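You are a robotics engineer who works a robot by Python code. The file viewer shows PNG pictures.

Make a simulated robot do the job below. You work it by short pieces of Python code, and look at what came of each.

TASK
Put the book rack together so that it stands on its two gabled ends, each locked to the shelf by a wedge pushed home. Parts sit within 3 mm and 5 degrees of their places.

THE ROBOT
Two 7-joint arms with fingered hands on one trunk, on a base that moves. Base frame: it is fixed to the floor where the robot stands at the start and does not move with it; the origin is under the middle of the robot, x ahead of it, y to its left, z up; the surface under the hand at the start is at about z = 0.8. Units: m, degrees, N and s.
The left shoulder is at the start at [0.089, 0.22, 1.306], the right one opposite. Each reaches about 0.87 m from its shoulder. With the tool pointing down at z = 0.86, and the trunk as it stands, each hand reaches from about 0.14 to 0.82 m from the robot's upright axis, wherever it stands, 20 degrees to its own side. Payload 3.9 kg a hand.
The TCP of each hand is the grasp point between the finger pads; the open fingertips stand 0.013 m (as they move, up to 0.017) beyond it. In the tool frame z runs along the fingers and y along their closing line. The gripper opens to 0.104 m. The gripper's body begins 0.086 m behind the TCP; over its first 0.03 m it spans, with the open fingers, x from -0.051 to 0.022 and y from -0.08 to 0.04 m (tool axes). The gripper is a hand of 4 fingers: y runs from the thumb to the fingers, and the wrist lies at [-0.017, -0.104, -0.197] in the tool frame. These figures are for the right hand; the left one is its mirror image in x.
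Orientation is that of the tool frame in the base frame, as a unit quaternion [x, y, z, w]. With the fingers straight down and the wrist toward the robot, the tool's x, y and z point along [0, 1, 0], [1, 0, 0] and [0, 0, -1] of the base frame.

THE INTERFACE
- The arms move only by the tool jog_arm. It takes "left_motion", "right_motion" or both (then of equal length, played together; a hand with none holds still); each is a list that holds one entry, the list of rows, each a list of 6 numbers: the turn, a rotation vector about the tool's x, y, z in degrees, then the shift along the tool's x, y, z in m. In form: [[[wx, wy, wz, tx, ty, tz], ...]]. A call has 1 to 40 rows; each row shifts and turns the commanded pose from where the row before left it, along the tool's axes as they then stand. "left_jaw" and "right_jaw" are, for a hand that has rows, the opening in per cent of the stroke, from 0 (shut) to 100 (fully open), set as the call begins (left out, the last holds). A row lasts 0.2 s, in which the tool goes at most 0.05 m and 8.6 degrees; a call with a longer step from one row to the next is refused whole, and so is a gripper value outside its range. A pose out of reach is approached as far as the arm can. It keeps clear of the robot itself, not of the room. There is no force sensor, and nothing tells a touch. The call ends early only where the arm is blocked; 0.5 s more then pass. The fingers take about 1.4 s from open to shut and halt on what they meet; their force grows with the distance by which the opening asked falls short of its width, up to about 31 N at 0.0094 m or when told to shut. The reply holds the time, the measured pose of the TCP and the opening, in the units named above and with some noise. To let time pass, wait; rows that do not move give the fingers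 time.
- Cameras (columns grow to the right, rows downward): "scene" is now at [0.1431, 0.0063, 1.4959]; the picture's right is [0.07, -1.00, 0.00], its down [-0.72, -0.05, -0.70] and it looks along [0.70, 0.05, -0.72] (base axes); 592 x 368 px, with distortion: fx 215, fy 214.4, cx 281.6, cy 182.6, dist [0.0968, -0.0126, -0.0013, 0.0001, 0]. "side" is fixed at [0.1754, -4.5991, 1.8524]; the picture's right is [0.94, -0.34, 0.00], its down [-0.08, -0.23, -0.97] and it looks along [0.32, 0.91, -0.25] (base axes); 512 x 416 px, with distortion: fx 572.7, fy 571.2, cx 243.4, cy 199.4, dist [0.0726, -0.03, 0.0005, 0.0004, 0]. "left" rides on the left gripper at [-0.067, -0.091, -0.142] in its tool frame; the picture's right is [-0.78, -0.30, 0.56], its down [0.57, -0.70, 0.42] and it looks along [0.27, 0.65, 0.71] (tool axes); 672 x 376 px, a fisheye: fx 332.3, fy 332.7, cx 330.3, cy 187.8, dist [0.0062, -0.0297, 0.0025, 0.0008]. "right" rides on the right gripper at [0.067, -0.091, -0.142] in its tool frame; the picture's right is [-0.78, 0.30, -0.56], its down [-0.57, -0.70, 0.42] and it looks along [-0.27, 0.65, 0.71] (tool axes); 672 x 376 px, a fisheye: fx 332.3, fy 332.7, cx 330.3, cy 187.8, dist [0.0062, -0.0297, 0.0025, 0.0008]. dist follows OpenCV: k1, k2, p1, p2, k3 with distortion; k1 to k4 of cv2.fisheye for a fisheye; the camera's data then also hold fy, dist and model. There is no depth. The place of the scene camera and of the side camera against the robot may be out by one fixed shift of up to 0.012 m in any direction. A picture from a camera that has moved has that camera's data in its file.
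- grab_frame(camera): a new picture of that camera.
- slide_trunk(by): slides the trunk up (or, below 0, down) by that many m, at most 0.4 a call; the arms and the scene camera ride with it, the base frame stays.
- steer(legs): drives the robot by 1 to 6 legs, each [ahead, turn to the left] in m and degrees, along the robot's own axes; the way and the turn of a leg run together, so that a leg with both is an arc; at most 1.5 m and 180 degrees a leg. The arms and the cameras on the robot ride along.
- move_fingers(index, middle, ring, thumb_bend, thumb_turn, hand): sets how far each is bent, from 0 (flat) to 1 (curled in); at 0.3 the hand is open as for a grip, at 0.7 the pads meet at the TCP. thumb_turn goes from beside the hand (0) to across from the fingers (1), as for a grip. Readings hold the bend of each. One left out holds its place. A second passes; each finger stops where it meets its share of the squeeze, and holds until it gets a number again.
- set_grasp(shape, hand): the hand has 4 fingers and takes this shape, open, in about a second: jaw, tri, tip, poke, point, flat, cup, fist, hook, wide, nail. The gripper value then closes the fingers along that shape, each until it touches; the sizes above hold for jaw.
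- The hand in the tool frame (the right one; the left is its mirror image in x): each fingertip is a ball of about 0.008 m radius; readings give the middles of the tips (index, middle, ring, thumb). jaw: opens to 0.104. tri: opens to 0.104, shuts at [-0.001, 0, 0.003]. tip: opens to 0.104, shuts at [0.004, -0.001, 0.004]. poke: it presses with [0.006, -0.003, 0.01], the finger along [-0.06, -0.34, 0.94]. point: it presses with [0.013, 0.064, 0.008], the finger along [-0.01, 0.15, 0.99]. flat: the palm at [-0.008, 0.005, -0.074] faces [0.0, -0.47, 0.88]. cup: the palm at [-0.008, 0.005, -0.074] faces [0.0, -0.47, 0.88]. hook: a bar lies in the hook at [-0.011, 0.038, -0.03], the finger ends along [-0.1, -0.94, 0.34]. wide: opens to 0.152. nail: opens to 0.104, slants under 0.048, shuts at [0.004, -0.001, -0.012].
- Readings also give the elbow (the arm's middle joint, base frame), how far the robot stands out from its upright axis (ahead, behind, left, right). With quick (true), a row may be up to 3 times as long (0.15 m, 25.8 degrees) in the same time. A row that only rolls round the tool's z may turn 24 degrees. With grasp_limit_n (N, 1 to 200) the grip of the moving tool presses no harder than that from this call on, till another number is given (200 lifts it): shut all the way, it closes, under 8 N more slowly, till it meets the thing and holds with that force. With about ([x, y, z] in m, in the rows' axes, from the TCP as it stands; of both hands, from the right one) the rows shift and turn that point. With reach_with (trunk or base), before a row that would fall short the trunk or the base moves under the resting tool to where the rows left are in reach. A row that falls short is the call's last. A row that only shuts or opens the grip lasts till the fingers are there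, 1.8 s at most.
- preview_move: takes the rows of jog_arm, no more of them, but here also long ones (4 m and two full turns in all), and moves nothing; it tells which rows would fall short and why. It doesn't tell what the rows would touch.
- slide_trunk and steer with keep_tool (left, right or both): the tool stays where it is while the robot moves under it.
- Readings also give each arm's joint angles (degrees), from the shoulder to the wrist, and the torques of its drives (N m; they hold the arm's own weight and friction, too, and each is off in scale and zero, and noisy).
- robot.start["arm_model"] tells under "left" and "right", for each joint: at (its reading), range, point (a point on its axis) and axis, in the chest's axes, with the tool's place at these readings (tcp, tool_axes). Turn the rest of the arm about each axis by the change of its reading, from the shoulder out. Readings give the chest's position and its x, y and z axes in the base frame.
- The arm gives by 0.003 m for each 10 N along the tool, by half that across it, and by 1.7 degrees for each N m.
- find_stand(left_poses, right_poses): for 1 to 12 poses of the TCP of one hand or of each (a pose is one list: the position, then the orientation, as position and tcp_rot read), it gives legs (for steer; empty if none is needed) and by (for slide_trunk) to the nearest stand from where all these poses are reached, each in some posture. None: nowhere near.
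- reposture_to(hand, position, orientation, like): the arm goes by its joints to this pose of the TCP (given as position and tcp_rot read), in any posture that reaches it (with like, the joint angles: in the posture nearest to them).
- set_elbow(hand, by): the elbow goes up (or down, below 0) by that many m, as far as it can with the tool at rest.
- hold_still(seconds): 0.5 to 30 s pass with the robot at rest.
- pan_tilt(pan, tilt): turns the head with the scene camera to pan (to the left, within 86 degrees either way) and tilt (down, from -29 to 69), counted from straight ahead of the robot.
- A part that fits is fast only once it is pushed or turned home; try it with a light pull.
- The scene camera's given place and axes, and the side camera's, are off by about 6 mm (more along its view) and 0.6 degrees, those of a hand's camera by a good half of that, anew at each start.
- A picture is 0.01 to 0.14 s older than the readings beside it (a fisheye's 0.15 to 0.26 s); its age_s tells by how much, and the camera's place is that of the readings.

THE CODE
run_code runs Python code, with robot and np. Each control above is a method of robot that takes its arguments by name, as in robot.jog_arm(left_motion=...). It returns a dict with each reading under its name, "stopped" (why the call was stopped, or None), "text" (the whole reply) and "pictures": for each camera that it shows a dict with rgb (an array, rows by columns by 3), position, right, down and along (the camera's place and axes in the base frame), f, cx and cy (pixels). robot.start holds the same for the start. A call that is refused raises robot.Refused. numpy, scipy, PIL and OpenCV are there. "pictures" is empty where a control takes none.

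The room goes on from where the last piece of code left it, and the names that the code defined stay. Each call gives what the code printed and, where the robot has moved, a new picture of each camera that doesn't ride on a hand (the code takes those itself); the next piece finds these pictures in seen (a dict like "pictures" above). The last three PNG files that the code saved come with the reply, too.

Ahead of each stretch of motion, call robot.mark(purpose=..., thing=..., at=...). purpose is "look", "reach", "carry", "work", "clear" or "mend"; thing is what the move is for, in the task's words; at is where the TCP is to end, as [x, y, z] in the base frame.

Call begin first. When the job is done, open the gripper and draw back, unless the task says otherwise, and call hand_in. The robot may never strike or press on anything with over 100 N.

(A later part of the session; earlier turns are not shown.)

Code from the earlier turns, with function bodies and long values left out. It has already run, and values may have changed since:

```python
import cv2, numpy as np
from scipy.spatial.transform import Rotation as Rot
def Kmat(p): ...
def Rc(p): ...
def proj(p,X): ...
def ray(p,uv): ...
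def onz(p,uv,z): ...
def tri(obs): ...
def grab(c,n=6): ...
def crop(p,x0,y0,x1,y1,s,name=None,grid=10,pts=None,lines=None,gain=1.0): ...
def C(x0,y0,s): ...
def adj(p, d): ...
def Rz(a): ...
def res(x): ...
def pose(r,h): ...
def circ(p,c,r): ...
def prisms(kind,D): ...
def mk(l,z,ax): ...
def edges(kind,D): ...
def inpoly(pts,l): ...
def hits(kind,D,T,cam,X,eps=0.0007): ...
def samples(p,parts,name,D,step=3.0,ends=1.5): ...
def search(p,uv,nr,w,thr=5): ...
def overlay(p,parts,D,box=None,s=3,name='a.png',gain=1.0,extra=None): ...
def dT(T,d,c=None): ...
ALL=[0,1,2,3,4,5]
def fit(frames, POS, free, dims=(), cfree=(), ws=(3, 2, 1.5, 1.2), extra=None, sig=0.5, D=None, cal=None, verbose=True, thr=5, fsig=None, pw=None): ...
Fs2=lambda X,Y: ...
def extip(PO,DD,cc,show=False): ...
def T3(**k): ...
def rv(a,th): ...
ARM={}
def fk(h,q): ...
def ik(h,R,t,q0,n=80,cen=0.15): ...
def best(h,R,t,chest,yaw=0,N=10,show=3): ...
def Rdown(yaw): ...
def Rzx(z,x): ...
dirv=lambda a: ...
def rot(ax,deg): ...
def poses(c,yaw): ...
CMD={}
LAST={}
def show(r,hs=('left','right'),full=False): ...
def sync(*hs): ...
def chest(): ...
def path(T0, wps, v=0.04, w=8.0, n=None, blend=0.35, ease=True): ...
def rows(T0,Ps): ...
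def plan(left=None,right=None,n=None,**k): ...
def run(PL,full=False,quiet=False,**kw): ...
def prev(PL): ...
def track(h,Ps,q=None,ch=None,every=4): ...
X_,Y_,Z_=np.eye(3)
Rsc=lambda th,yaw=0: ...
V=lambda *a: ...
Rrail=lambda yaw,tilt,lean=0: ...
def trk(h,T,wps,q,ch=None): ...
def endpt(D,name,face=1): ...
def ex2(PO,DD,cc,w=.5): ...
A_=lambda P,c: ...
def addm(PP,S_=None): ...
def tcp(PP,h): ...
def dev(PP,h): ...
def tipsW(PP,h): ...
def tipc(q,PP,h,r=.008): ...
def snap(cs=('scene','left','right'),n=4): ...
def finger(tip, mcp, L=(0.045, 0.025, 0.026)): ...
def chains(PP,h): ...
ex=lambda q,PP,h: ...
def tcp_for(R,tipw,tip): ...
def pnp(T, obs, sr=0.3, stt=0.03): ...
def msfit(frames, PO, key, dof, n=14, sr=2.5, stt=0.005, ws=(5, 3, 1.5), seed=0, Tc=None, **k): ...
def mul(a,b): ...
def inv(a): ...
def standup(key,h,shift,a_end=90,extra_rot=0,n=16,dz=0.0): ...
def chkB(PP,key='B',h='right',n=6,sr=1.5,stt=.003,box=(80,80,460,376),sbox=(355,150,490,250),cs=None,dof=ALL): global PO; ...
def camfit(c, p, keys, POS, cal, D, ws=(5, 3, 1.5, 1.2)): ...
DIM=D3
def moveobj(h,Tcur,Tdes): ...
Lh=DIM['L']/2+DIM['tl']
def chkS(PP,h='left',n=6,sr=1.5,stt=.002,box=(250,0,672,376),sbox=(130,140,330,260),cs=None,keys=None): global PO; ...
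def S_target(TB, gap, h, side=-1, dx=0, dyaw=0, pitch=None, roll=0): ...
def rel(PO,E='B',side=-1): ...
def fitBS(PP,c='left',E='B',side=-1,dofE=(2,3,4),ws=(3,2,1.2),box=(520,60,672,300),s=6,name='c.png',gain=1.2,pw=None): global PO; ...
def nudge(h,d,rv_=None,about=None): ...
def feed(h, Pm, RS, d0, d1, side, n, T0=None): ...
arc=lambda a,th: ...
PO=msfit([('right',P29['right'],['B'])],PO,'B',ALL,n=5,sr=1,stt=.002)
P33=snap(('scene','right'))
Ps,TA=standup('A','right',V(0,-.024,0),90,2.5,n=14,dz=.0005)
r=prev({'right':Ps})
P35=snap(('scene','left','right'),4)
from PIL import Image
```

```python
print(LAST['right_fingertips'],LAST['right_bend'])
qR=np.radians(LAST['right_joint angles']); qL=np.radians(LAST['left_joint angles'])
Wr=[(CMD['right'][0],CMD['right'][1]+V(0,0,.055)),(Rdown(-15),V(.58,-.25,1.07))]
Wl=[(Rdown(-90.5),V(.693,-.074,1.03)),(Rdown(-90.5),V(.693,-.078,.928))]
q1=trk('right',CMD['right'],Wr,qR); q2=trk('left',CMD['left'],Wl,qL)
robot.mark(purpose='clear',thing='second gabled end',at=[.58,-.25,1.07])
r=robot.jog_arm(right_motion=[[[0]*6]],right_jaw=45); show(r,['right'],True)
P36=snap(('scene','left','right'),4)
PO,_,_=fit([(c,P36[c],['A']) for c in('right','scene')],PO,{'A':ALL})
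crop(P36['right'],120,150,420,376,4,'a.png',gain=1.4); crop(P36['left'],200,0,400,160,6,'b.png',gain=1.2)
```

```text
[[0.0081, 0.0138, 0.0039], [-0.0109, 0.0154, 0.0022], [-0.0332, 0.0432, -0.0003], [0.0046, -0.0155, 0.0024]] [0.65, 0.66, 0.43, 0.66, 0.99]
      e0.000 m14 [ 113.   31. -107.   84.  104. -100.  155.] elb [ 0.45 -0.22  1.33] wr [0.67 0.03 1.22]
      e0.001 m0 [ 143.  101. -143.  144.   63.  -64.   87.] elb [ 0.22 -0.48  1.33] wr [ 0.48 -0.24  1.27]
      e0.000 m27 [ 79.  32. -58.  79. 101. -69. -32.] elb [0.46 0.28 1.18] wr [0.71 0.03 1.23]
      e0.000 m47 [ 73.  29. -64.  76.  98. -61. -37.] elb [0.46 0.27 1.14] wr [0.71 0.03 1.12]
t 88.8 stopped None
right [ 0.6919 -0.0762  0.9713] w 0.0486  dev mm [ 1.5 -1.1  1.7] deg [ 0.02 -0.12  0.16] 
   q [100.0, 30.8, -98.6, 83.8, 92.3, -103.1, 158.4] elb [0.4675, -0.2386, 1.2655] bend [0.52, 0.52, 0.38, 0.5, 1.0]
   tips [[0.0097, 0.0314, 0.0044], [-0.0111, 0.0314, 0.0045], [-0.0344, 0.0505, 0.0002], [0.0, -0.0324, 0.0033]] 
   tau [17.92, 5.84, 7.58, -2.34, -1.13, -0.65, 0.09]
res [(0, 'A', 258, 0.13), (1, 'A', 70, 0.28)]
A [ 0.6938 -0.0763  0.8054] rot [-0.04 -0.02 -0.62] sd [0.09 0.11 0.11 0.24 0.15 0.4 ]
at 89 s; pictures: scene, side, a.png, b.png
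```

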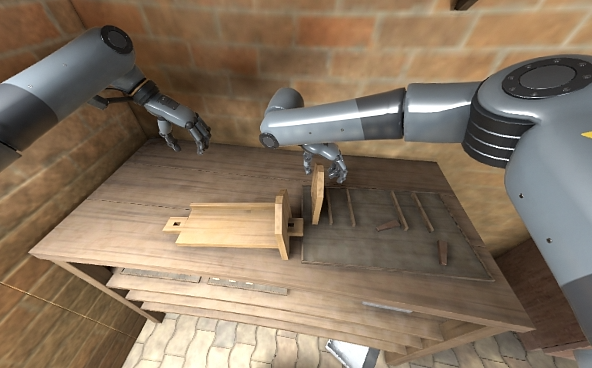

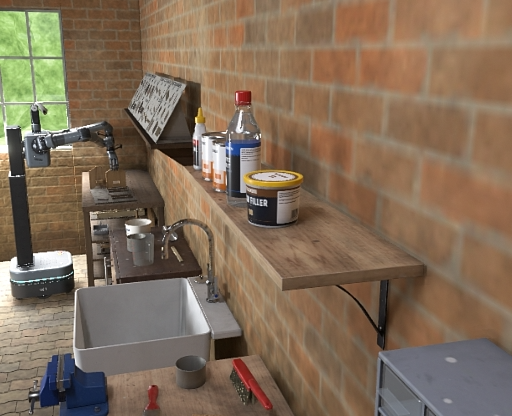

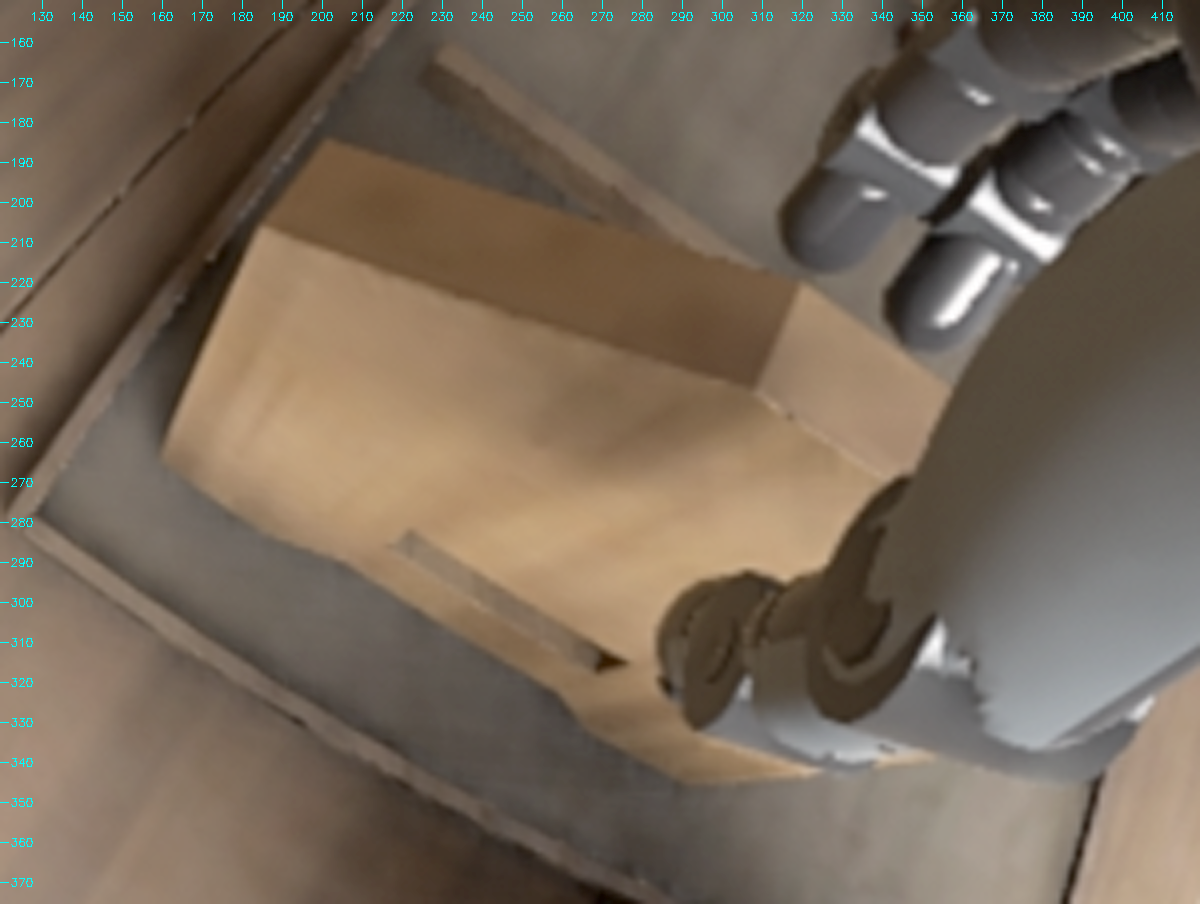

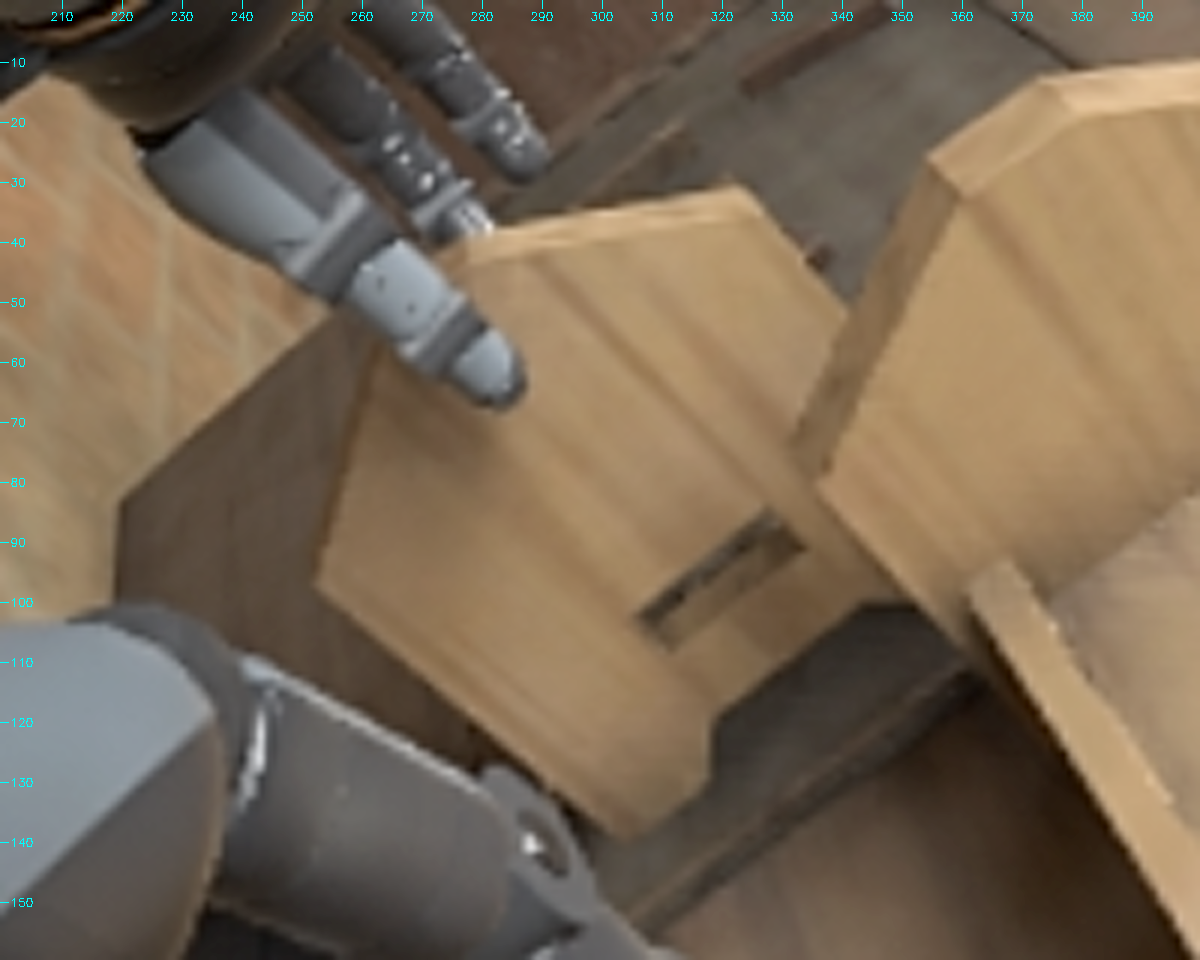

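```python
print(np.degrees(ARM['right']['rng']).round(0).T, chest()[1])
qR=np.radians(LAST['right_joint angles'])
RS,tS=PO['S'][1]
Rr=RS@Rrail(0,14,15); tr=RS@V(.0595,.035,.03)+tS
print('rail',tr); best('right',Rr,tr,chest()[1])
for wp in [(Rdown(-15),V(.66,-.27,1.03)),(Rdown(-30),V(.64,-.27,1.02)),(Rdown(0),V(.68,-.26,1.03))]:
    Wr=[(CMD['right'][0],CMD['right'][1]+V(0,0,.04)),wp,(Rr,tr+V(0,-.1,.17)),(Rr,tr+V(0,0,.06)),(Rr,tr)]
    print(wp[1]); trk('right',CMD['right'],Wr,qR)
    prev(plan(right=Wr))
```

```text
[[ -66.  -23. -147.    2. -164. -115. -172.]
 [ 170.  147.  147.  144.  164.  115.  172.]] [0.0909 0.0007 1.1882]
rail [0.6381 0.2114 0.8513]
   m23 [ 64.  -0. -69.  69.  37. -79.  87.] elb [ 0.42 -0.14  1.06] wr [0.58 0.17 1.06]
[ 0.66 -0.27  1.03]
      e0.000 m15 [ 111.   31. -107.   84.  103.  -99.  156.] elb [ 0.45 -0.22  1.32] wr [0.67 0.03 1.21]
      e0.000 m16 [ 107.   91. -113.  128.   60.  -58.   84.] elb [ 0.28 -0.47  1.31] wr [ 0.55 -0.26  1.23]
      e0.000 m15 [105.  35. -92. 101.  82. -67.  99.] elb [ 0.46 -0.25  1.3 ] wr [0.58 0.07 1.23]
      e0.000 m33 [ 98.  10. -97.  78.  75. -62. 103.] elb [ 0.46 -0.14  1.23] wr [0.58 0.17 1.12]
      e0.000 m29 [  92.    6. -100.   73.   70.  -59.  104.] elb [ 0.46 -0.13  1.19] wr [0.58 0.17 1.06]
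every row is in reach
right fingertips at the last pose, as now bent (base frame): [[0.67, 0.22, 0.841], [0.668, 0.199, 0.838], [0.685, 0.174, 0.834], [0.608, 0.214, 0.856]]
[ 0.64 -0.27  1.02]
      e0.000 m15 [ 111.   31. -107.   84.  103.  -99.  156.] elb [ 0.45 -0.22  1.32] wr [0.67 0.03 1.21]
      e0.000 m12 [ 110.   89. -117.  132.   58.  -68.  102.] elb [ 0.29 -0.46  1.32] wr [ 0.54 -0.23  1.22]
      e0.000 m12 [106.  35. -92. 101.  82. -67.  99.] elb [ 0.45 -0.25  1.3 ] wr [0.58 0.07 1.23]
      e0.000 m33 [ 98.  10. -97.  78.  75. -62. 103.] elb [ 0.46 -0.14  1.23] wr [0.58 0.17 1.12]
      e0.000 m29 [  92.    6. -100.   73.   70.  -59.  104.] elb [ 0.46 -0.13  1.19] wr [0.58 0.17 1.06]
every row is in reach
right fingertips at the last pose, as now bent (base frame): [[0.67, 0.219, 0.841], [0.667, 0.199, 0.838], [0.684, 0.174, 0.835], [0.608, 0.214, 0.856]]
[ 0.68 -0.26  1.03]
      e0.000 m15 [ 111.   31. -107.   84.  103.  -99.  156.] elb [ 0.45 -0.22  1.32] wr [0.67 0.03 1.21]
      e0.000 m18 [ 104.   90. -110.  124.   65.  -48.   67.] elb [ 0.29 -0.47  1.31] wr [ 0.58 -0.28  1.23]
      e0.000 m19 [105.  35. -91. 101.  81. -68.  99.] elb [ 0.46 -0.25  1.3 ] wr [0.58 0.07 1.23]
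      e0.000 m33 [ 98.  10. -96.  78.  75. -63. 103.] elb [ 0.46 -0.14  1.22] wr [0.58 0.17 1.12]
      e0.000 m29 [  92.    6. -100.   73.   69.  -59.  104.] elb [ 0.46 -0.13  1.19] wr [0.58 0.17 1.06]
every row is in reach
right fingertips at the last pose, as now bent (base frame): [[0.67, 0.219, 0.841], [0.668, 0.199, 0.838], [0.685, 0.174, 0.834], [0.608, 0.214, 0.856]]
at 89 s; pictures: scene, side
```

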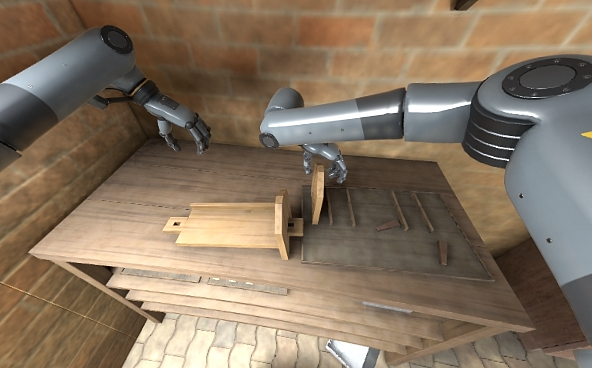

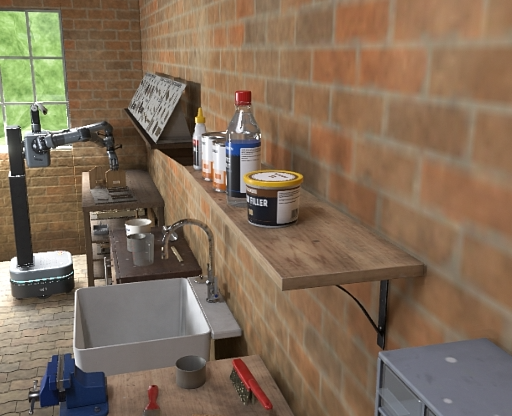

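```python
def hp(h,T):
    s=1 if h=='right' else -1
    P=np.array([[0,.035,0,.012],[-.03,.05,0,.012],[0,-.035,0,.012],[-.012,.05,-.05,.035],[0,-.045,-.05,.025],[-.014,-.02,-.1,.055],[-.017,-.06,-.15,.05],[.067,-.091,-.142,.03],[-.017,-.104,-.197,.06],[-.017,-.15,-.27,.05]]); P[:,0]*=s
    return P[:,:3]@T[0].T+T[1],P[:,3]
def gap(TL,TR):
    a,ra=hp('left',TL); b,rb=hp('right',TR); return (np.linalg.norm(a[:,None]-b[None],axis=2)-ra[:,None]-rb[None]).min()
def pad(PL,pre={}):
    o={h:[CMD[h]]*pre.get(h,0)+list(p) for h,p in PL.items()}; n=max(len(p) for p in o.values())
    return {h:p+[p[-1]]*(n-len(p)) for h,p in o.items()}
Wr=[(CMD['right'][0],CMD['right'][1]+V(0,0,.05)),(Rdown(-10),V(.67,-.29,1.04))]
Wl=[(Rdown(-90.6),V(.696,-.080,1.04)),(Rdown(-90.6),V(.696,-.080,.928))]
pl=path(CMD['left'],Wl,v=.036,blend=.3)
PL=pad({'right':path(CMD['right'],Wr),'left':pl},{'left':4})
print(len(PL['left']),[round(gap(a,b),3) for a,b in zip(PL['left'],PL['right'])]); print(np.array([p[1] for p in pl]).round(3)); print(np.array([p[1] for p in PL['right']]).round(3)[:6]); prev(PL)
```

```text
20 [np.float64(0.14), np.float64(0.153), np.float64(0.175), np.float64(0.197), np.float64(0.199), np.float64(0.191), np.float64(0.178), np.float64(0.168), np.float64(0.161), np.float64(0.157), np.float64(0.156), np.float64(0.157), np.float64(0.153), np.float64(0.138), np.float64(0.117), np.float64(0.106), np.float64(0.112), np.float64(0.121), np.float64(0.126), np.float64(0.13)]
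[[ 0.69   0.278  1.03 ]
 [ 0.691  0.253  1.031]
 [ 0.691  0.219  1.032]
 [ 0.692  0.185  1.033]
 [ 0.692  0.151  1.034]
 [ 0.693  0.117  1.035]
 [ 0.693  0.083  1.036]
 [ 0.694  0.049  1.037]
 [ 0.694  0.015  1.037]
 [ 0.695 -0.019  1.038]
 [ 0.696 -0.052  1.039]
 [ 0.696 -0.075  1.028]
 [ 0.696 -0.08   0.999]
 [ 0.696 -0.08   0.965]
 [ 0.696 -0.08   0.94 ]
 [ 0.696 -0.08   0.928]]
[[ 0.69  -0.075  0.982]
 [ 0.69  -0.076  1.009]
 [ 0.689 -0.09   1.021]
 [ 0.687 -0.11   1.023]
 [ 0.685 -0.129  1.025]
 [ 0.683 -0.149  1.027]]
every row is in reach
left fingertips at the last pose, as now bent (base frame): [[0.687, -0.11, 0.925], [0.708, -0.111, 0.925], [0.729, -0.111, 0.929], [0.697, -0.047, 0.926]]
right fingertips at the last pose, as now bent (base frame): [[0.703, -0.286, 1.035], [0.699, -0.307, 1.035], [0.714, -0.333, 1.039], [0.639, -0.285, 1.037]]
at 89 s; pictures: scene, side
```

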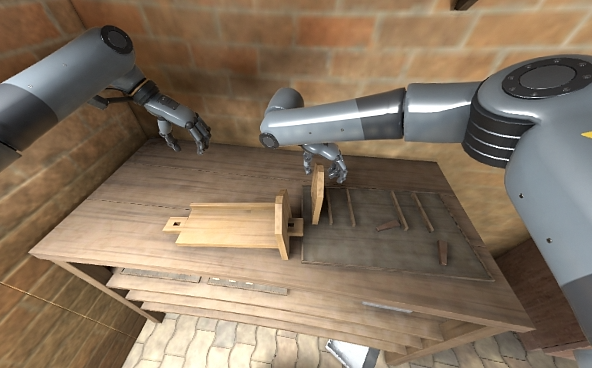

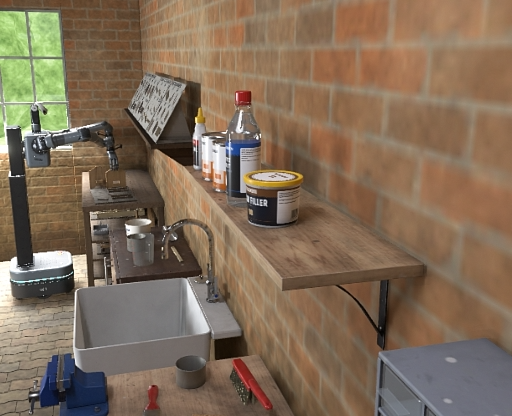

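```python
robot.mark(purpose='reach',thing='second gabled end',at=[.696,-.080,.928])
r=run(PL,full=True)
P37=snap(('scene','left','right'),4)
chkB(P37,'A','left',n=4,box=(212,60,672,376),sbox=(270,130,380,250))
```

```text
t 93.3 stopped None
right [ 0.6712 -0.291   1.0402] w 0.0472  dev mm [ 1.2 -1.   0.2] deg [-0.09 -0.07 -0.23] 
   q [104.4, 93.8, -110.3, 125.6, 62.8, -54.2, 74.5] elb [0.2762, -0.4748, 1.3127] bend [0.52, 0.52, 0.52, 0.52, 1.0]
   tips [[0.0097, 0.0314, 0.0044], [-0.0111, 0.0314, 0.0045], [-0.0322, 0.0315, -0.0007], [0.0, -0.0324, 0.0033]] 
   tau [11.7, 0.6, 8.97, -2.26, -1.23, 0.17, 0.1]
left [ 0.696  -0.0781  0.9291] w 0.0461  dev mm [0.  1.9 1.1] deg [ 0.    0.23 -0.2 ] 
   q [69.8, 26.3, -59.0, 74.3, 93.5, -64.8, -37.9] elb [0.4554, 0.2615, 1.1263] bend [0.52, 0.52, 0.52, 0.53, 1.0]
   tips [[-0.0099, 0.0315, 0.0042], [0.0107, 0.0301, 0.0046], [0.0315, 0.0313, 0.0001], [-0.0002, -0.0319, 0.0034]] 
   tau [18.45, 3.72, 7.84, 3.31, -0.48, 0.33, -0.26]
left tcp [ 0.6968 -0.079   0.9287] dev [0.8 1.  0.7] [ 0.14  0.28 -0.2 ]
score 290.6
res [(0, 'A', 296, 0.16), (1, 'A', 66, 0.23)]
A [ 0.694  -0.077   0.8044] rot [-0.27  0.   -1.11] sd [0.08 0.09 0.1  0.19 0.13 0.22]
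tips world [[ 0.6865 -0.1103  0.9244]
 [ 0.7071 -0.1092  0.9239]
 [ 0.7279 -0.1107  0.9283]
 [ 0.6971 -0.0471  0.9253]] 
tips in end frame [[-0.0069 -0.034   0.1199]
 [ 0.0137 -0.0325  0.1194]
 [ 0.0346 -0.0336  0.1238]
 [ 0.0025  0.0294  0.1211]] top [ 0.694  -0.0762  0.9799]
at 93 s; pictures: scene, side, a.png, b.png
```

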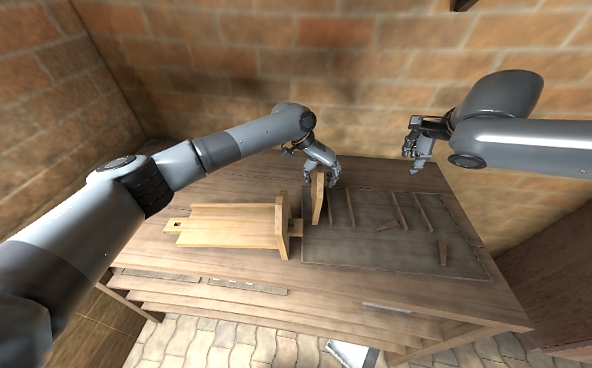

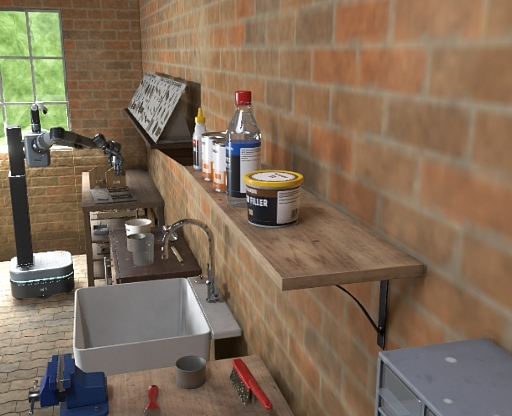

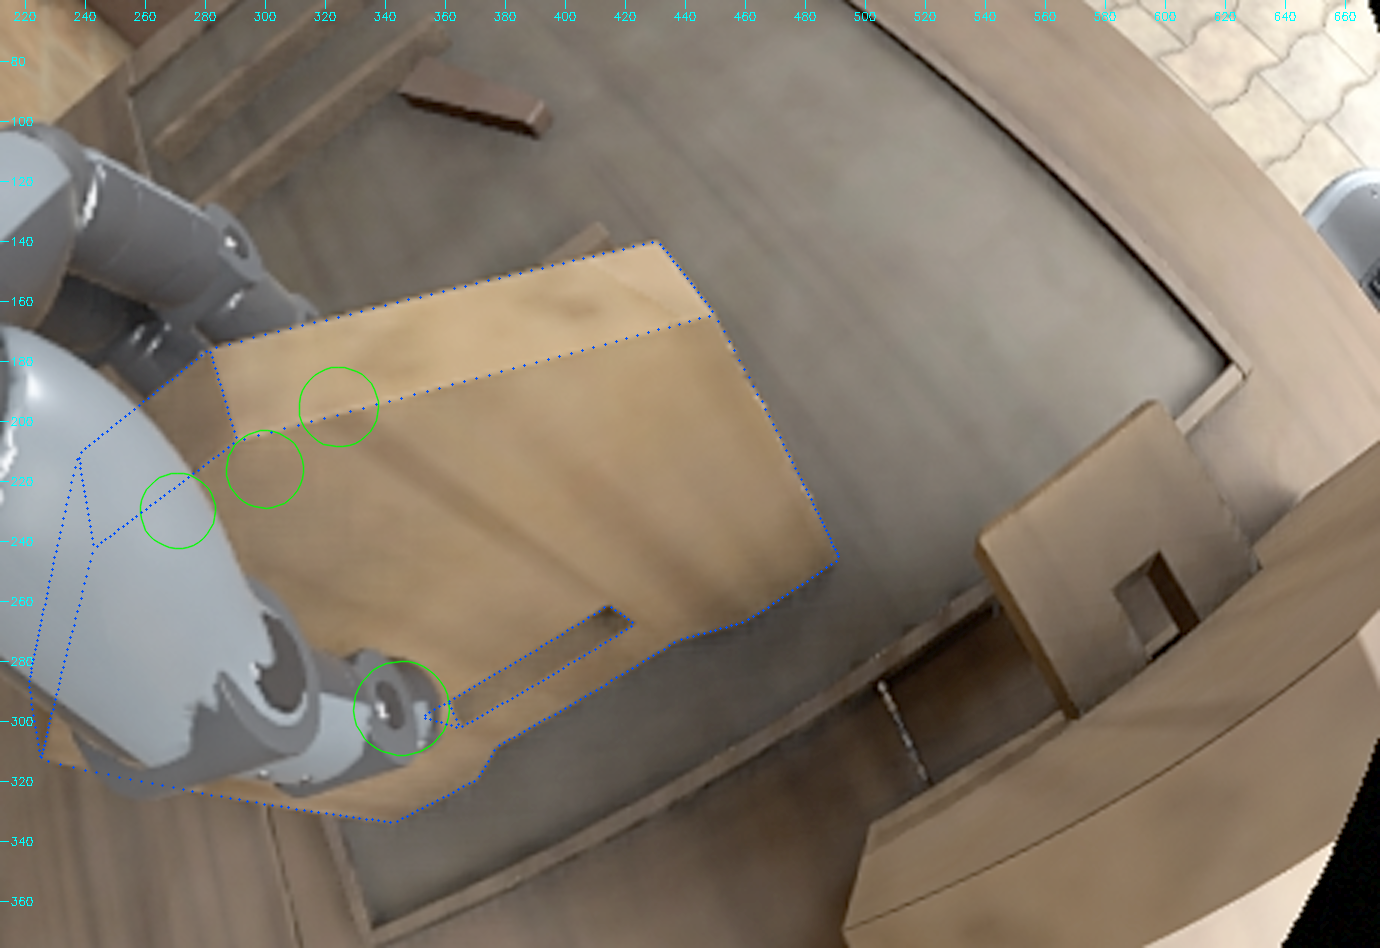

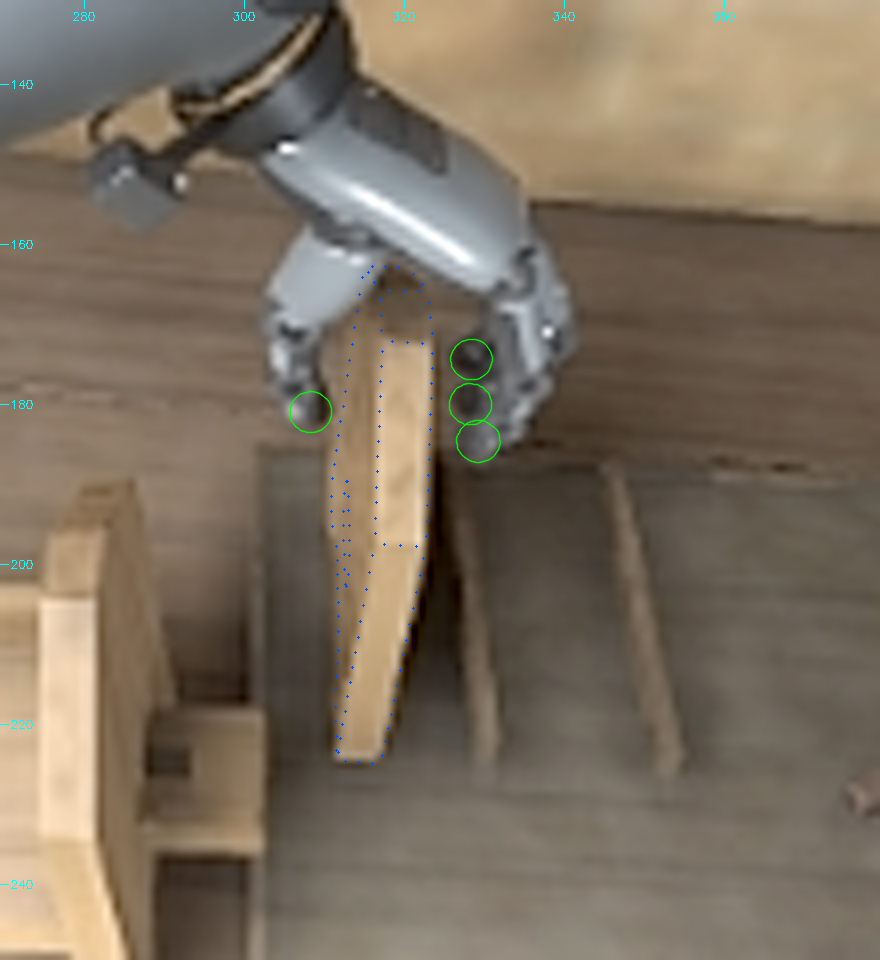

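```python
r=robot.jog_arm(left_motion=[[[0]*6]],left_jaw=0); show(r,['left'],True)
P38=snap(('scene','left'),4)
chkB(P38,'A','left',n=4,box=(212,60,672,376),sbox=(270,130,380,250))
TA_in=mul(inv(tcp(P38,'left')),PO['A'][1]); print('A in tool',TA_in[1],Rot.from_matrix(Rdown(-90).T.T@TA_in[0]).as_euler('xyz',degrees=True))
```

```text
t 95.2 stopped None
left [ 0.6964 -0.0801  0.9299] w 0.0133  dev mm [ 0.4 -0.1  1.9] deg [ 0.    0.23 -0.2 ] 
   q [69.8, 26.4, -58.9, 74.4, 93.5, -64.8, -37.8] elb [0.4554, 0.2615, 1.1263] bend [0.67, 0.66, 0.66, 0.62, 1.0]
   tips [[-0.0079, 0.0108, 0.0037], [0.0109, 0.0129, 0.0034], [0.0302, 0.0134, 0.0011], [0.0005, -0.0209, 0.0031]] 
   tau [18.02, 3.55, 7.1, 3.5, -0.61, 0.41, -0.16]
left tcp [ 0.6975 -0.0805  0.9294] dev [ 1.5 -0.5  1.4] [ 0.07  0.22 -0.18]
score 281.6
res [(0, 'A', 306, 0.15), (1, 'A', 56, 0.78)]
A [ 0.695  -0.0787  0.8062] rot [-0.37 -0.   -0.53] sd [0.07 0.08 0.09 0.18 0.13 0.2 ]
tips world [[ 0.6895 -0.0912  0.9258]
 [ 0.7082 -0.0936  0.926 ]
 [ 0.7275 -0.0943  0.9282]
 [ 0.6983 -0.0596  0.9264]] 
tips in end frame [[-0.0055 -0.0133  0.1195]
 [ 0.0133 -0.0155  0.1197]
 [ 0.0326 -0.0161  0.122 ]
 [ 0.0031  0.0183  0.1203]] top [ 0.695  -0.0776  0.9816]
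A in tool [-0.002  -0.0016  0.1233] [-0.4358 -0.2198  0.2517]
at 95 s; pictures: scene, side, a.png, b.png
```

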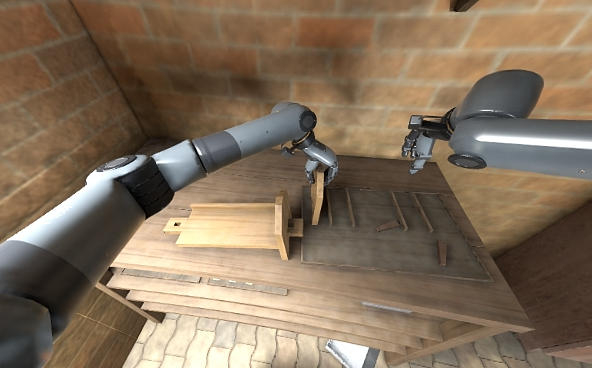

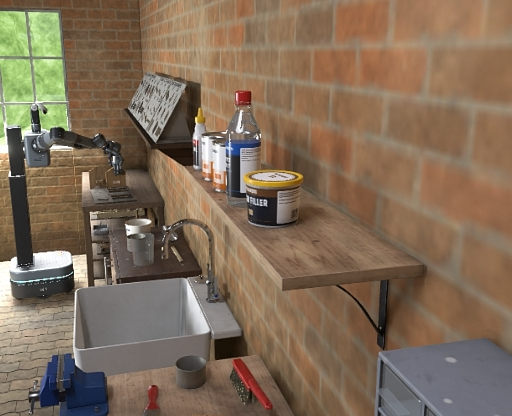

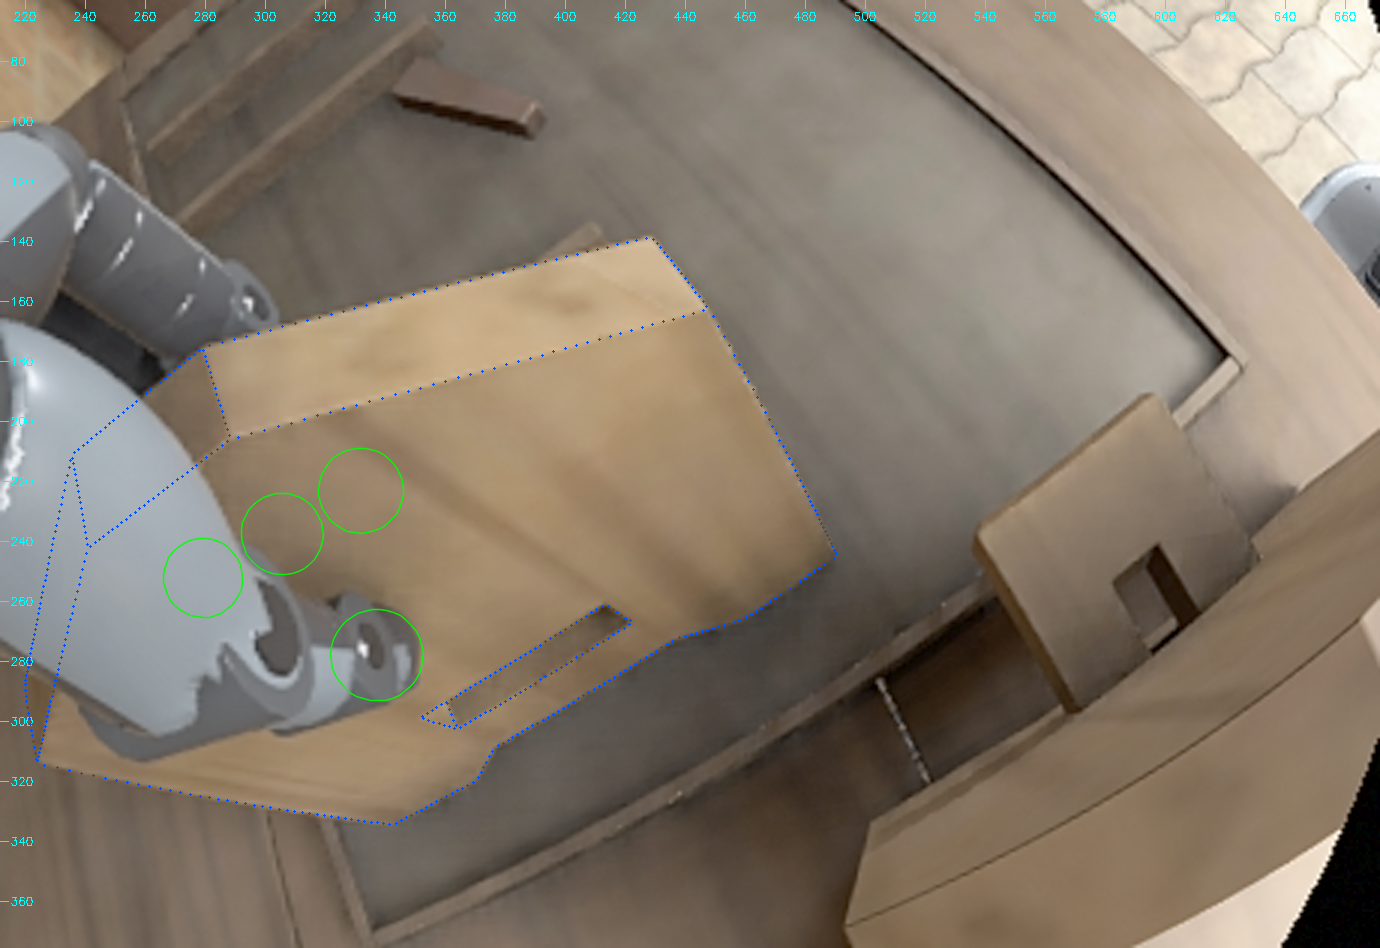

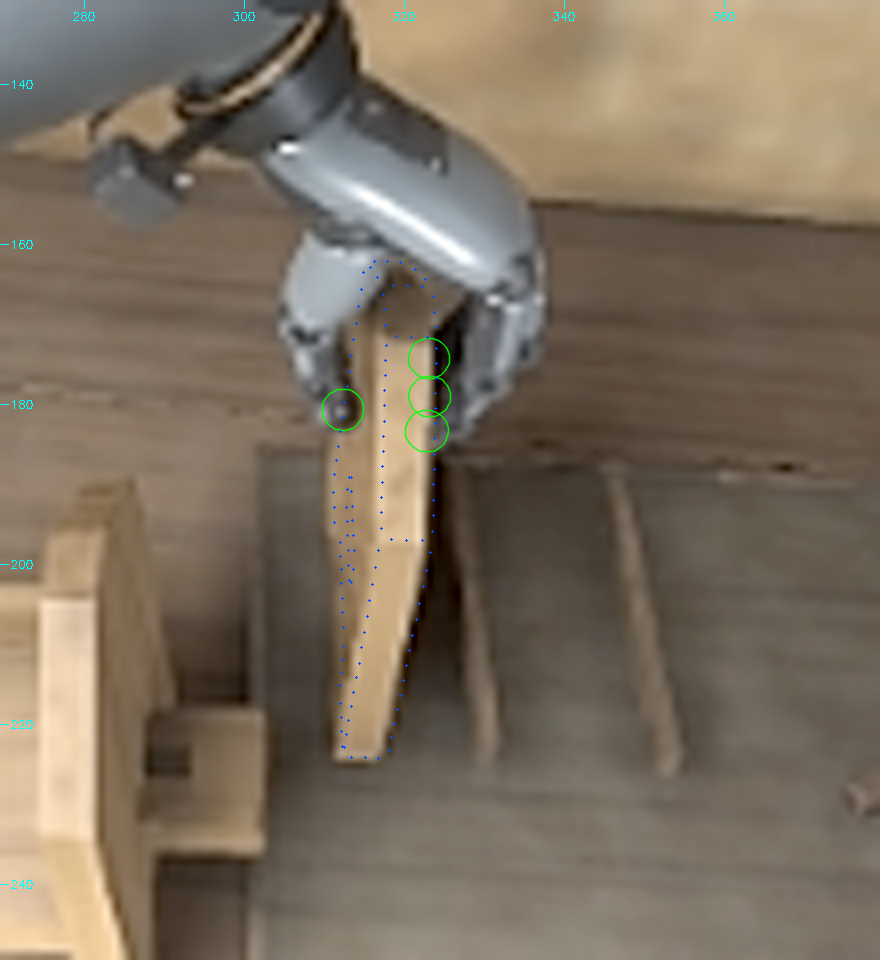

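```python
RS,tS=PO['S'][1]; yawS=np.degrees(np.arctan2(RS[1,0],RS[0,0])); print('yawS',yawS)
Rr=RS@Rrail(0,14,15); tr=RS@V(.0595,.033,.027)+tS+Rr@V(0,.003,0); print('rail tcp',tr)
RL=Rdown(-90+yawS-.1)
tipL=RS@V(0,Lh,0)+tS; print('tip',tipL)
Wl=[(CMD['left'][0],V(.70,-.07,1.125)),(RL,V(.675,.11,1.125)),(RL,V(.591,.41,1.02)),(RL,V(.589,.41,.93))]
Wr=[(Rdown(-5),V(.655,.04,1.055)),(Rr,tr+V(0,-.008,.13)),(Rr,tr+V(0,0,.035))]
pl=path(CMD['left'],Wl,v=.04,blend=.3); pr_=path(CMD['right'],Wr,v=.038,blend=.35)
PL=pad({'left':pl,'right':pr_},{'right':8})
print(len(pl),len(pr_),len(PL['left']),np.array([gap(a,b) for a,b in zip(PL['left'],PL['right'])]).round(3))
print(np.c_[[p[1] for p in PL['left']],[p[1] for p in PL['right']]].round(3)); prev(PL)
trk('left',CMD['left'],Wl,np.radians(LAST['left_joint angles'])); trk('right',CMD['right'],Wr,np.radians(LAST['right_joint angles']))
```

```text
yawS -2.2
rail tcp [0.6409 0.2089 0.8479]
tip [0.5852 0.3847 0.7991]
22 18 26 [0.127 0.122 0.111 0.101 0.089 0.092 0.109 0.136 0.157 0.165 0.164 0.163 0.162 0.163 0.164 0.167 0.171 0.176 0.176 0.17  0.162 0.129 0.108 0.086
 0.065 0.057]
[[ 0.696 -0.079  0.942  0.67  -0.29   1.04 ]
 [ 0.697 -0.078  0.971  0.67  -0.29   1.04 ]
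 [ 0.698 -0.076  1.011  0.67  -0.29   1.04 ]
 [ 0.698 -0.074  1.05   0.67  -0.29   1.04 ]
 [ 0.699 -0.07   1.088  0.67  -0.29   1.04 ]
 [ 0.698 -0.055  1.113  0.67  -0.29   1.04 ]
 [ 0.694 -0.026  1.124  0.67  -0.29   1.04 ]
 [ 0.689  0.012  1.125  0.67  -0.29   1.04 ]
 [ 0.683  0.051  1.125  0.669 -0.277  1.041]
 [ 0.677  0.09   1.123  0.668 -0.249  1.042]
 [ 0.669  0.128  1.117  0.666 -0.212  1.044]
 [ 0.66   0.164  1.106  0.665 -0.174  1.045]
 [ 0.65   0.2    1.093  0.663 -0.137  1.047]
 [ 0.64   0.236  1.081  0.661 -0.1    1.049]
 [ 0.63   0.272  1.068  0.66  -0.063  1.05 ]
 [ 0.619  0.308  1.056  0.658 -0.025  1.052]
 [ 0.609  0.344  1.043  0.656  0.011  1.051]
 [ 0.599  0.38   1.03   0.654  0.047  1.046]
 [ 0.592  0.407  1.01   0.651  0.082  1.034]
 [ 0.59   0.41   0.973  0.648  0.115  1.019]
 [ 0.589  0.41   0.944  0.645  0.149  1.003]
 [ 0.589  0.41   0.93   0.643  0.181  0.986]
 [ 0.589  0.41   0.93   0.641  0.201  0.96 ]
 [ 0.589  0.41   0.93   0.641  0.205  0.924]
 [ 0.589  0.41   0.93   0.641  0.208  0.896]
 [ 0.589  0.41   0.93   0.641  0.209  0.883]]
every row is in reach
left fingertips at the last pose, as now bent (base frame): [[0.582, 0.4, 0.927], [0.601, 0.397, 0.927], [0.621, 0.396, 0.93], [0.591, 0.432, 0.928]]
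right fingertips at the last pose, as now bent (base frame): [[0.673, 0.217, 0.873], [0.671, 0.196, 0.87], [0.67, 0.175, 0.871], [0.611, 0.211, 0.888]]
      e0.000 m37 [ 87.  32. -52.  73. 105. -78. -32.] elb [0.47 0.26 1.23] wr [0.72 0.03 1.32]
      e0.000 m31 [ 76.  59. -47.  90. 117. -84. -42.] elb [0.41 0.4  1.22] wr [0.7  0.21 1.32]
      e0.000 m27 [ 47.  92. -41.  89. 133. -88. -82.] elb [0.26 0.5  1.23] wr [0.61 0.51 1.22]
      e0.000 m28 [ 40.  87. -44.  88. 129. -80. -87.] elb [0.27 0.5  1.2 ] wr [0.61 0.51 1.13]
      e0.000 m16 [107.  45. -94. 113.  68. -74. 102.] elb [ 0.44 -0.3   1.32] wr [0.55 0.03 1.25]
      e0.000 m33 [101.  15. -91.  82.  78. -68. 100.] elb [ 0.46 -0.16  1.26] wr [0.58 0.16 1.19]
      e0.000 m31 [ 93.   8. -97.  76.  71. -62. 103.] elb [ 0.46 -0.14  1.2 ] wr [0.58 0.17 1.09]
at 95 s; pictures: scene, side
```

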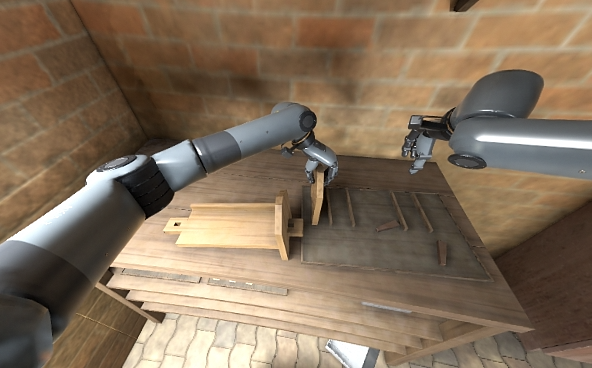

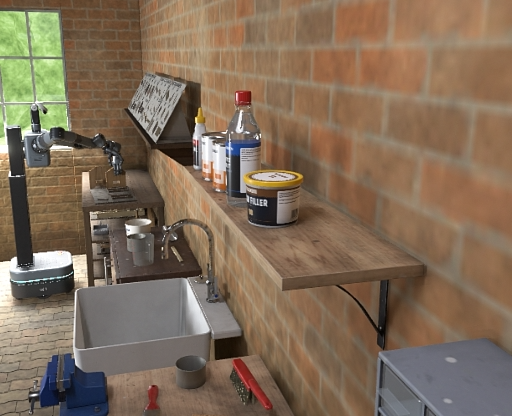

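```python
def camat(h,T,ref=None):
    ref=ref or P37; q=dict(A_(ref,h)); G=mul(T,inv(tcp(ref,h)))
    for k in('right','down','along'): q[k]=G[0]@q[k]
    q['position']=G[0]@q['position']+G[1]; return q
RS1=Rz(np.radians(yawS))@rot(X_,.5); tS1=V(.577,.170,.8465)
for s in(.033,.02,.01):
  for lean in(15,20):
    R=RS1@Rrail(0,14,lean); t=RS1@V(.0595,s,.027)+tS1+R@V(0,.003,0)
    q=camat('right',(R,t))
    pts=np.array([RS1@V(a*.025,Lh+.003,z)+tS1 for a in(-1,1) for z in(0,.018)])
    TLs=(RL,RS1@V(0,DIM['L']/2+.009,0)+tS1+V(0,-.002,.078))
    print(s,lean,'gap seated %.3f'%gap(TLs,(R,t)),proj(q,pts).round(0).tolist(),'cam',q['position'].round(3))
crop(P38['scene'],270,90,380,200,9,'a.png',gain=1.3)
```

```text
0.033 15 gap seated 0.020 [[22.0, 242.0], [8.0, 235.0], [56.0, 181.0], [44.0, 170.0]] cam [0.594 0.227 1.041]
0.033 20 gap seated 0.029 [[34.0, 256.0], [20.0, 249.0], [65.0, 196.0], [53.0, 185.0]] cam [0.594 0.214 1.043]
0.02 15 gap seated 0.028 [[12.0, 232.0], [-1.0, 225.0], [45.0, 173.0], [34.0, 161.0]] cam [0.593 0.214 1.041]
0.02 20 gap seated 0.038 [[25.0, 247.0], [11.0, 239.0], [55.0, 189.0], [43.0, 178.0]] cam [0.593 0.201 1.043]
0.01 15 gap seated 0.034 [[6.0, 225.0], [-8.0, 217.0], [38.0, 166.0], [27.0, 155.0]] cam [0.593 0.204 1.041]
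0.01 20 gap seated 0.046 [[18.0, 240.0], [5.0, 232.0], [48.0, 183.0], [36.0, 172.0]] cam [0.593 0.191 1.042]
at 95 s; pictures: a.png
```

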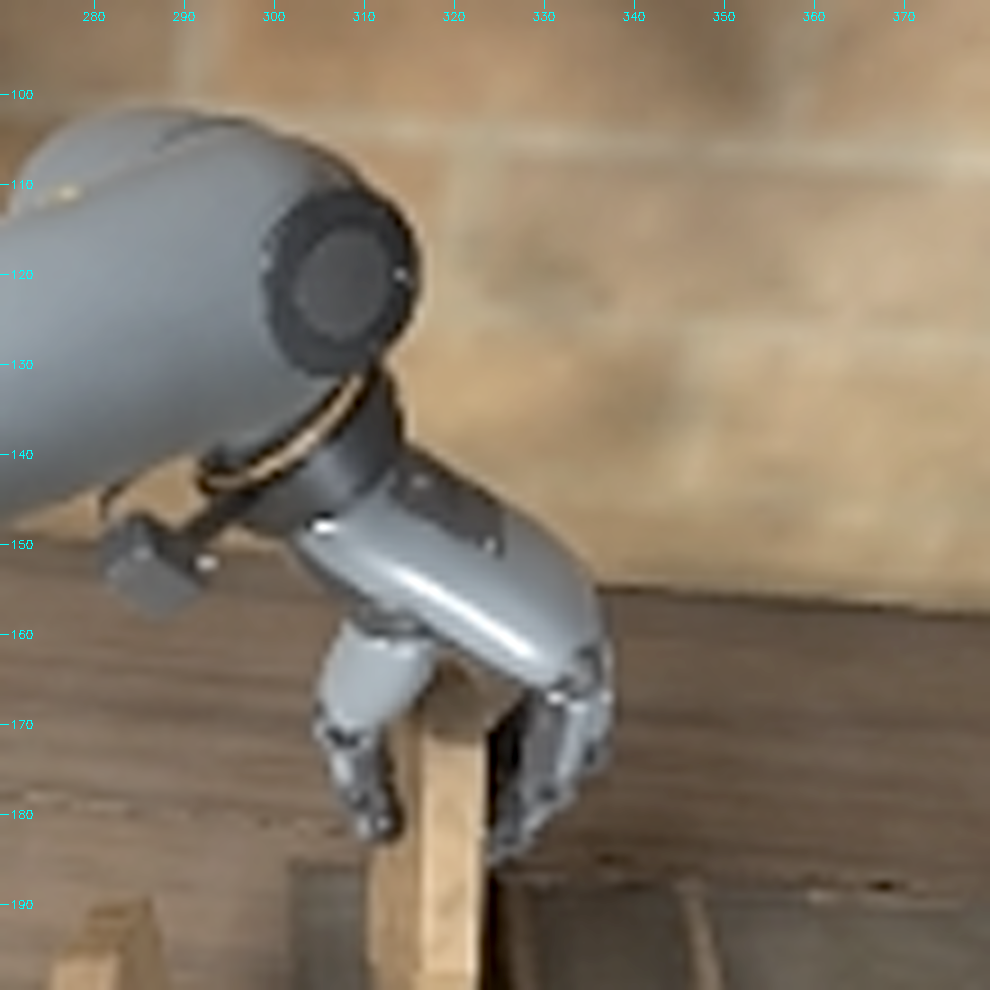

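```python
Rr=RS@Rrail(0,14,18); tr=RS@V(.0595,.033,.027)+tS+Rr@V(0,.003,0)
Wr=[(Rdown(-5),V(.655,.04,1.055)),(Rr,tr+V(0,-.008,.13)),(Rr,tr+V(0,0,.035))]
Wl[-1]=(RL,V(.589,.408,.932))
pl=path(CMD['left'],Wl,v=.04,blend=.3); pr_=path(CMD['right'],Wr,v=.038,blend=.35)
PL=pad({'left':pl,'right':pr_},{'right':8})
robot.mark(purpose='carry',thing='second gabled end',at=[.589,.408,.932])
r=run(PL,full=True,right_jaw=32)
P39=snap(('scene','left','right'),4)
PO['A']=('end',mul(tcp(P39,'left'),TA_in))
PO,_,_=fit([('left',P39['left'],['A'])],PO,{'A':ALL})
TA_in=mul(inv(tcp(P39,'left')),PO['A'][1]); print('A in tool',TA_in[1],Rot.from_matrix(Rdown(-90)@TA_in[0]).as_euler('xyz',degrees=True))
chkS(P39,'right',n=3,box=(0,0,450,376),sbox=(130,120,330,260))
overlay(A_(P39,'left'),PO,DIM,box=(212,0,672,376),s=3,name='c.png',gain=1.2)
```

```text
t 101.1 stopped None
left [0.591  0.4098 0.9332] w 0.0099  dev mm [2.  1.8 1.2] deg [-0.23  0.    0.12] 
   q [30.7, 82.5, -29.8, 88.1, 122.6, -84.4, -83.7] elb [0.2619, 0.4965, 1.1692] bend [0.67, 0.68, 0.68, 0.63, 1.0]
   tips [[-0.0079, 0.0108, 0.0037], [0.0108, 0.0111, 0.003], [0.0298, 0.0107, 0.0001], [0.0004, -0.0171, 0.0027]] 
   tau [13.05, 12.26, 8.95, 1.25, 0.01, -0.1, -0.16]
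right [0.643  0.2087 0.8833] w 0.0344  dev mm [ 2.1 -0.2  0.4] deg [-0.09  0.13 -0.1 ] 
   q [94.7, 10.2, -99.0, 77.9, 71.3, -57.6, 105.5] elb [0.4653, -0.147, 1.2121] bend [0.58, 0.57, 0.57, 0.57, 1.0]
   tips [[0.0091, 0.024, 0.0041], [-0.0114, 0.0254, 0.0037], [-0.0328, 0.0242, -0.0005], [0.0, -0.0251, 0.0033]] 
   tau [16.41, 6.19, 8.27, -1.58, -1.26, 0.13, 0.12]
res [(0, 'A', 278, 0.22)]
A [0.591  0.4094 0.809 ] rot [-0.06 -1.16  0.18] sd [0.1  0.1  0.13 0.21 0.18 0.28]
A in tool [ 0.0005 -0.0016  0.1234] [ 0.1661 -1.1642  2.2738]
right tcp [0.6423 0.2097 0.8844] dev [1.3 0.8 1.5] [-0.11  0.22  0.04]
score 317.3
res [(0, 'S', 199, 0.21), (1, 'S', 228, 0.37)]
S [0.5756 0.1746 0.8308] rot [-7.98 -0.41 -2.34] sd [0.17 0.3  0.07 0.2  0.23 0.63]
tips in shelf frame [[ 0.0884  0.0402  0.0508]
 [ 0.0884  0.0206  0.0445]
 [ 0.0866 -0.001   0.0421]
 [ 0.0404  0.0309  0.0611]]
tenon corners z [np.float64(0.8599), np.float64(0.8603), np.float64(0.8013), np.float64(0.8016)] front edge z [np.float64(0.8511), np.float64(0.8095)]
at 101 s; pictures: scene, side, a.png, b.png, c.png
```

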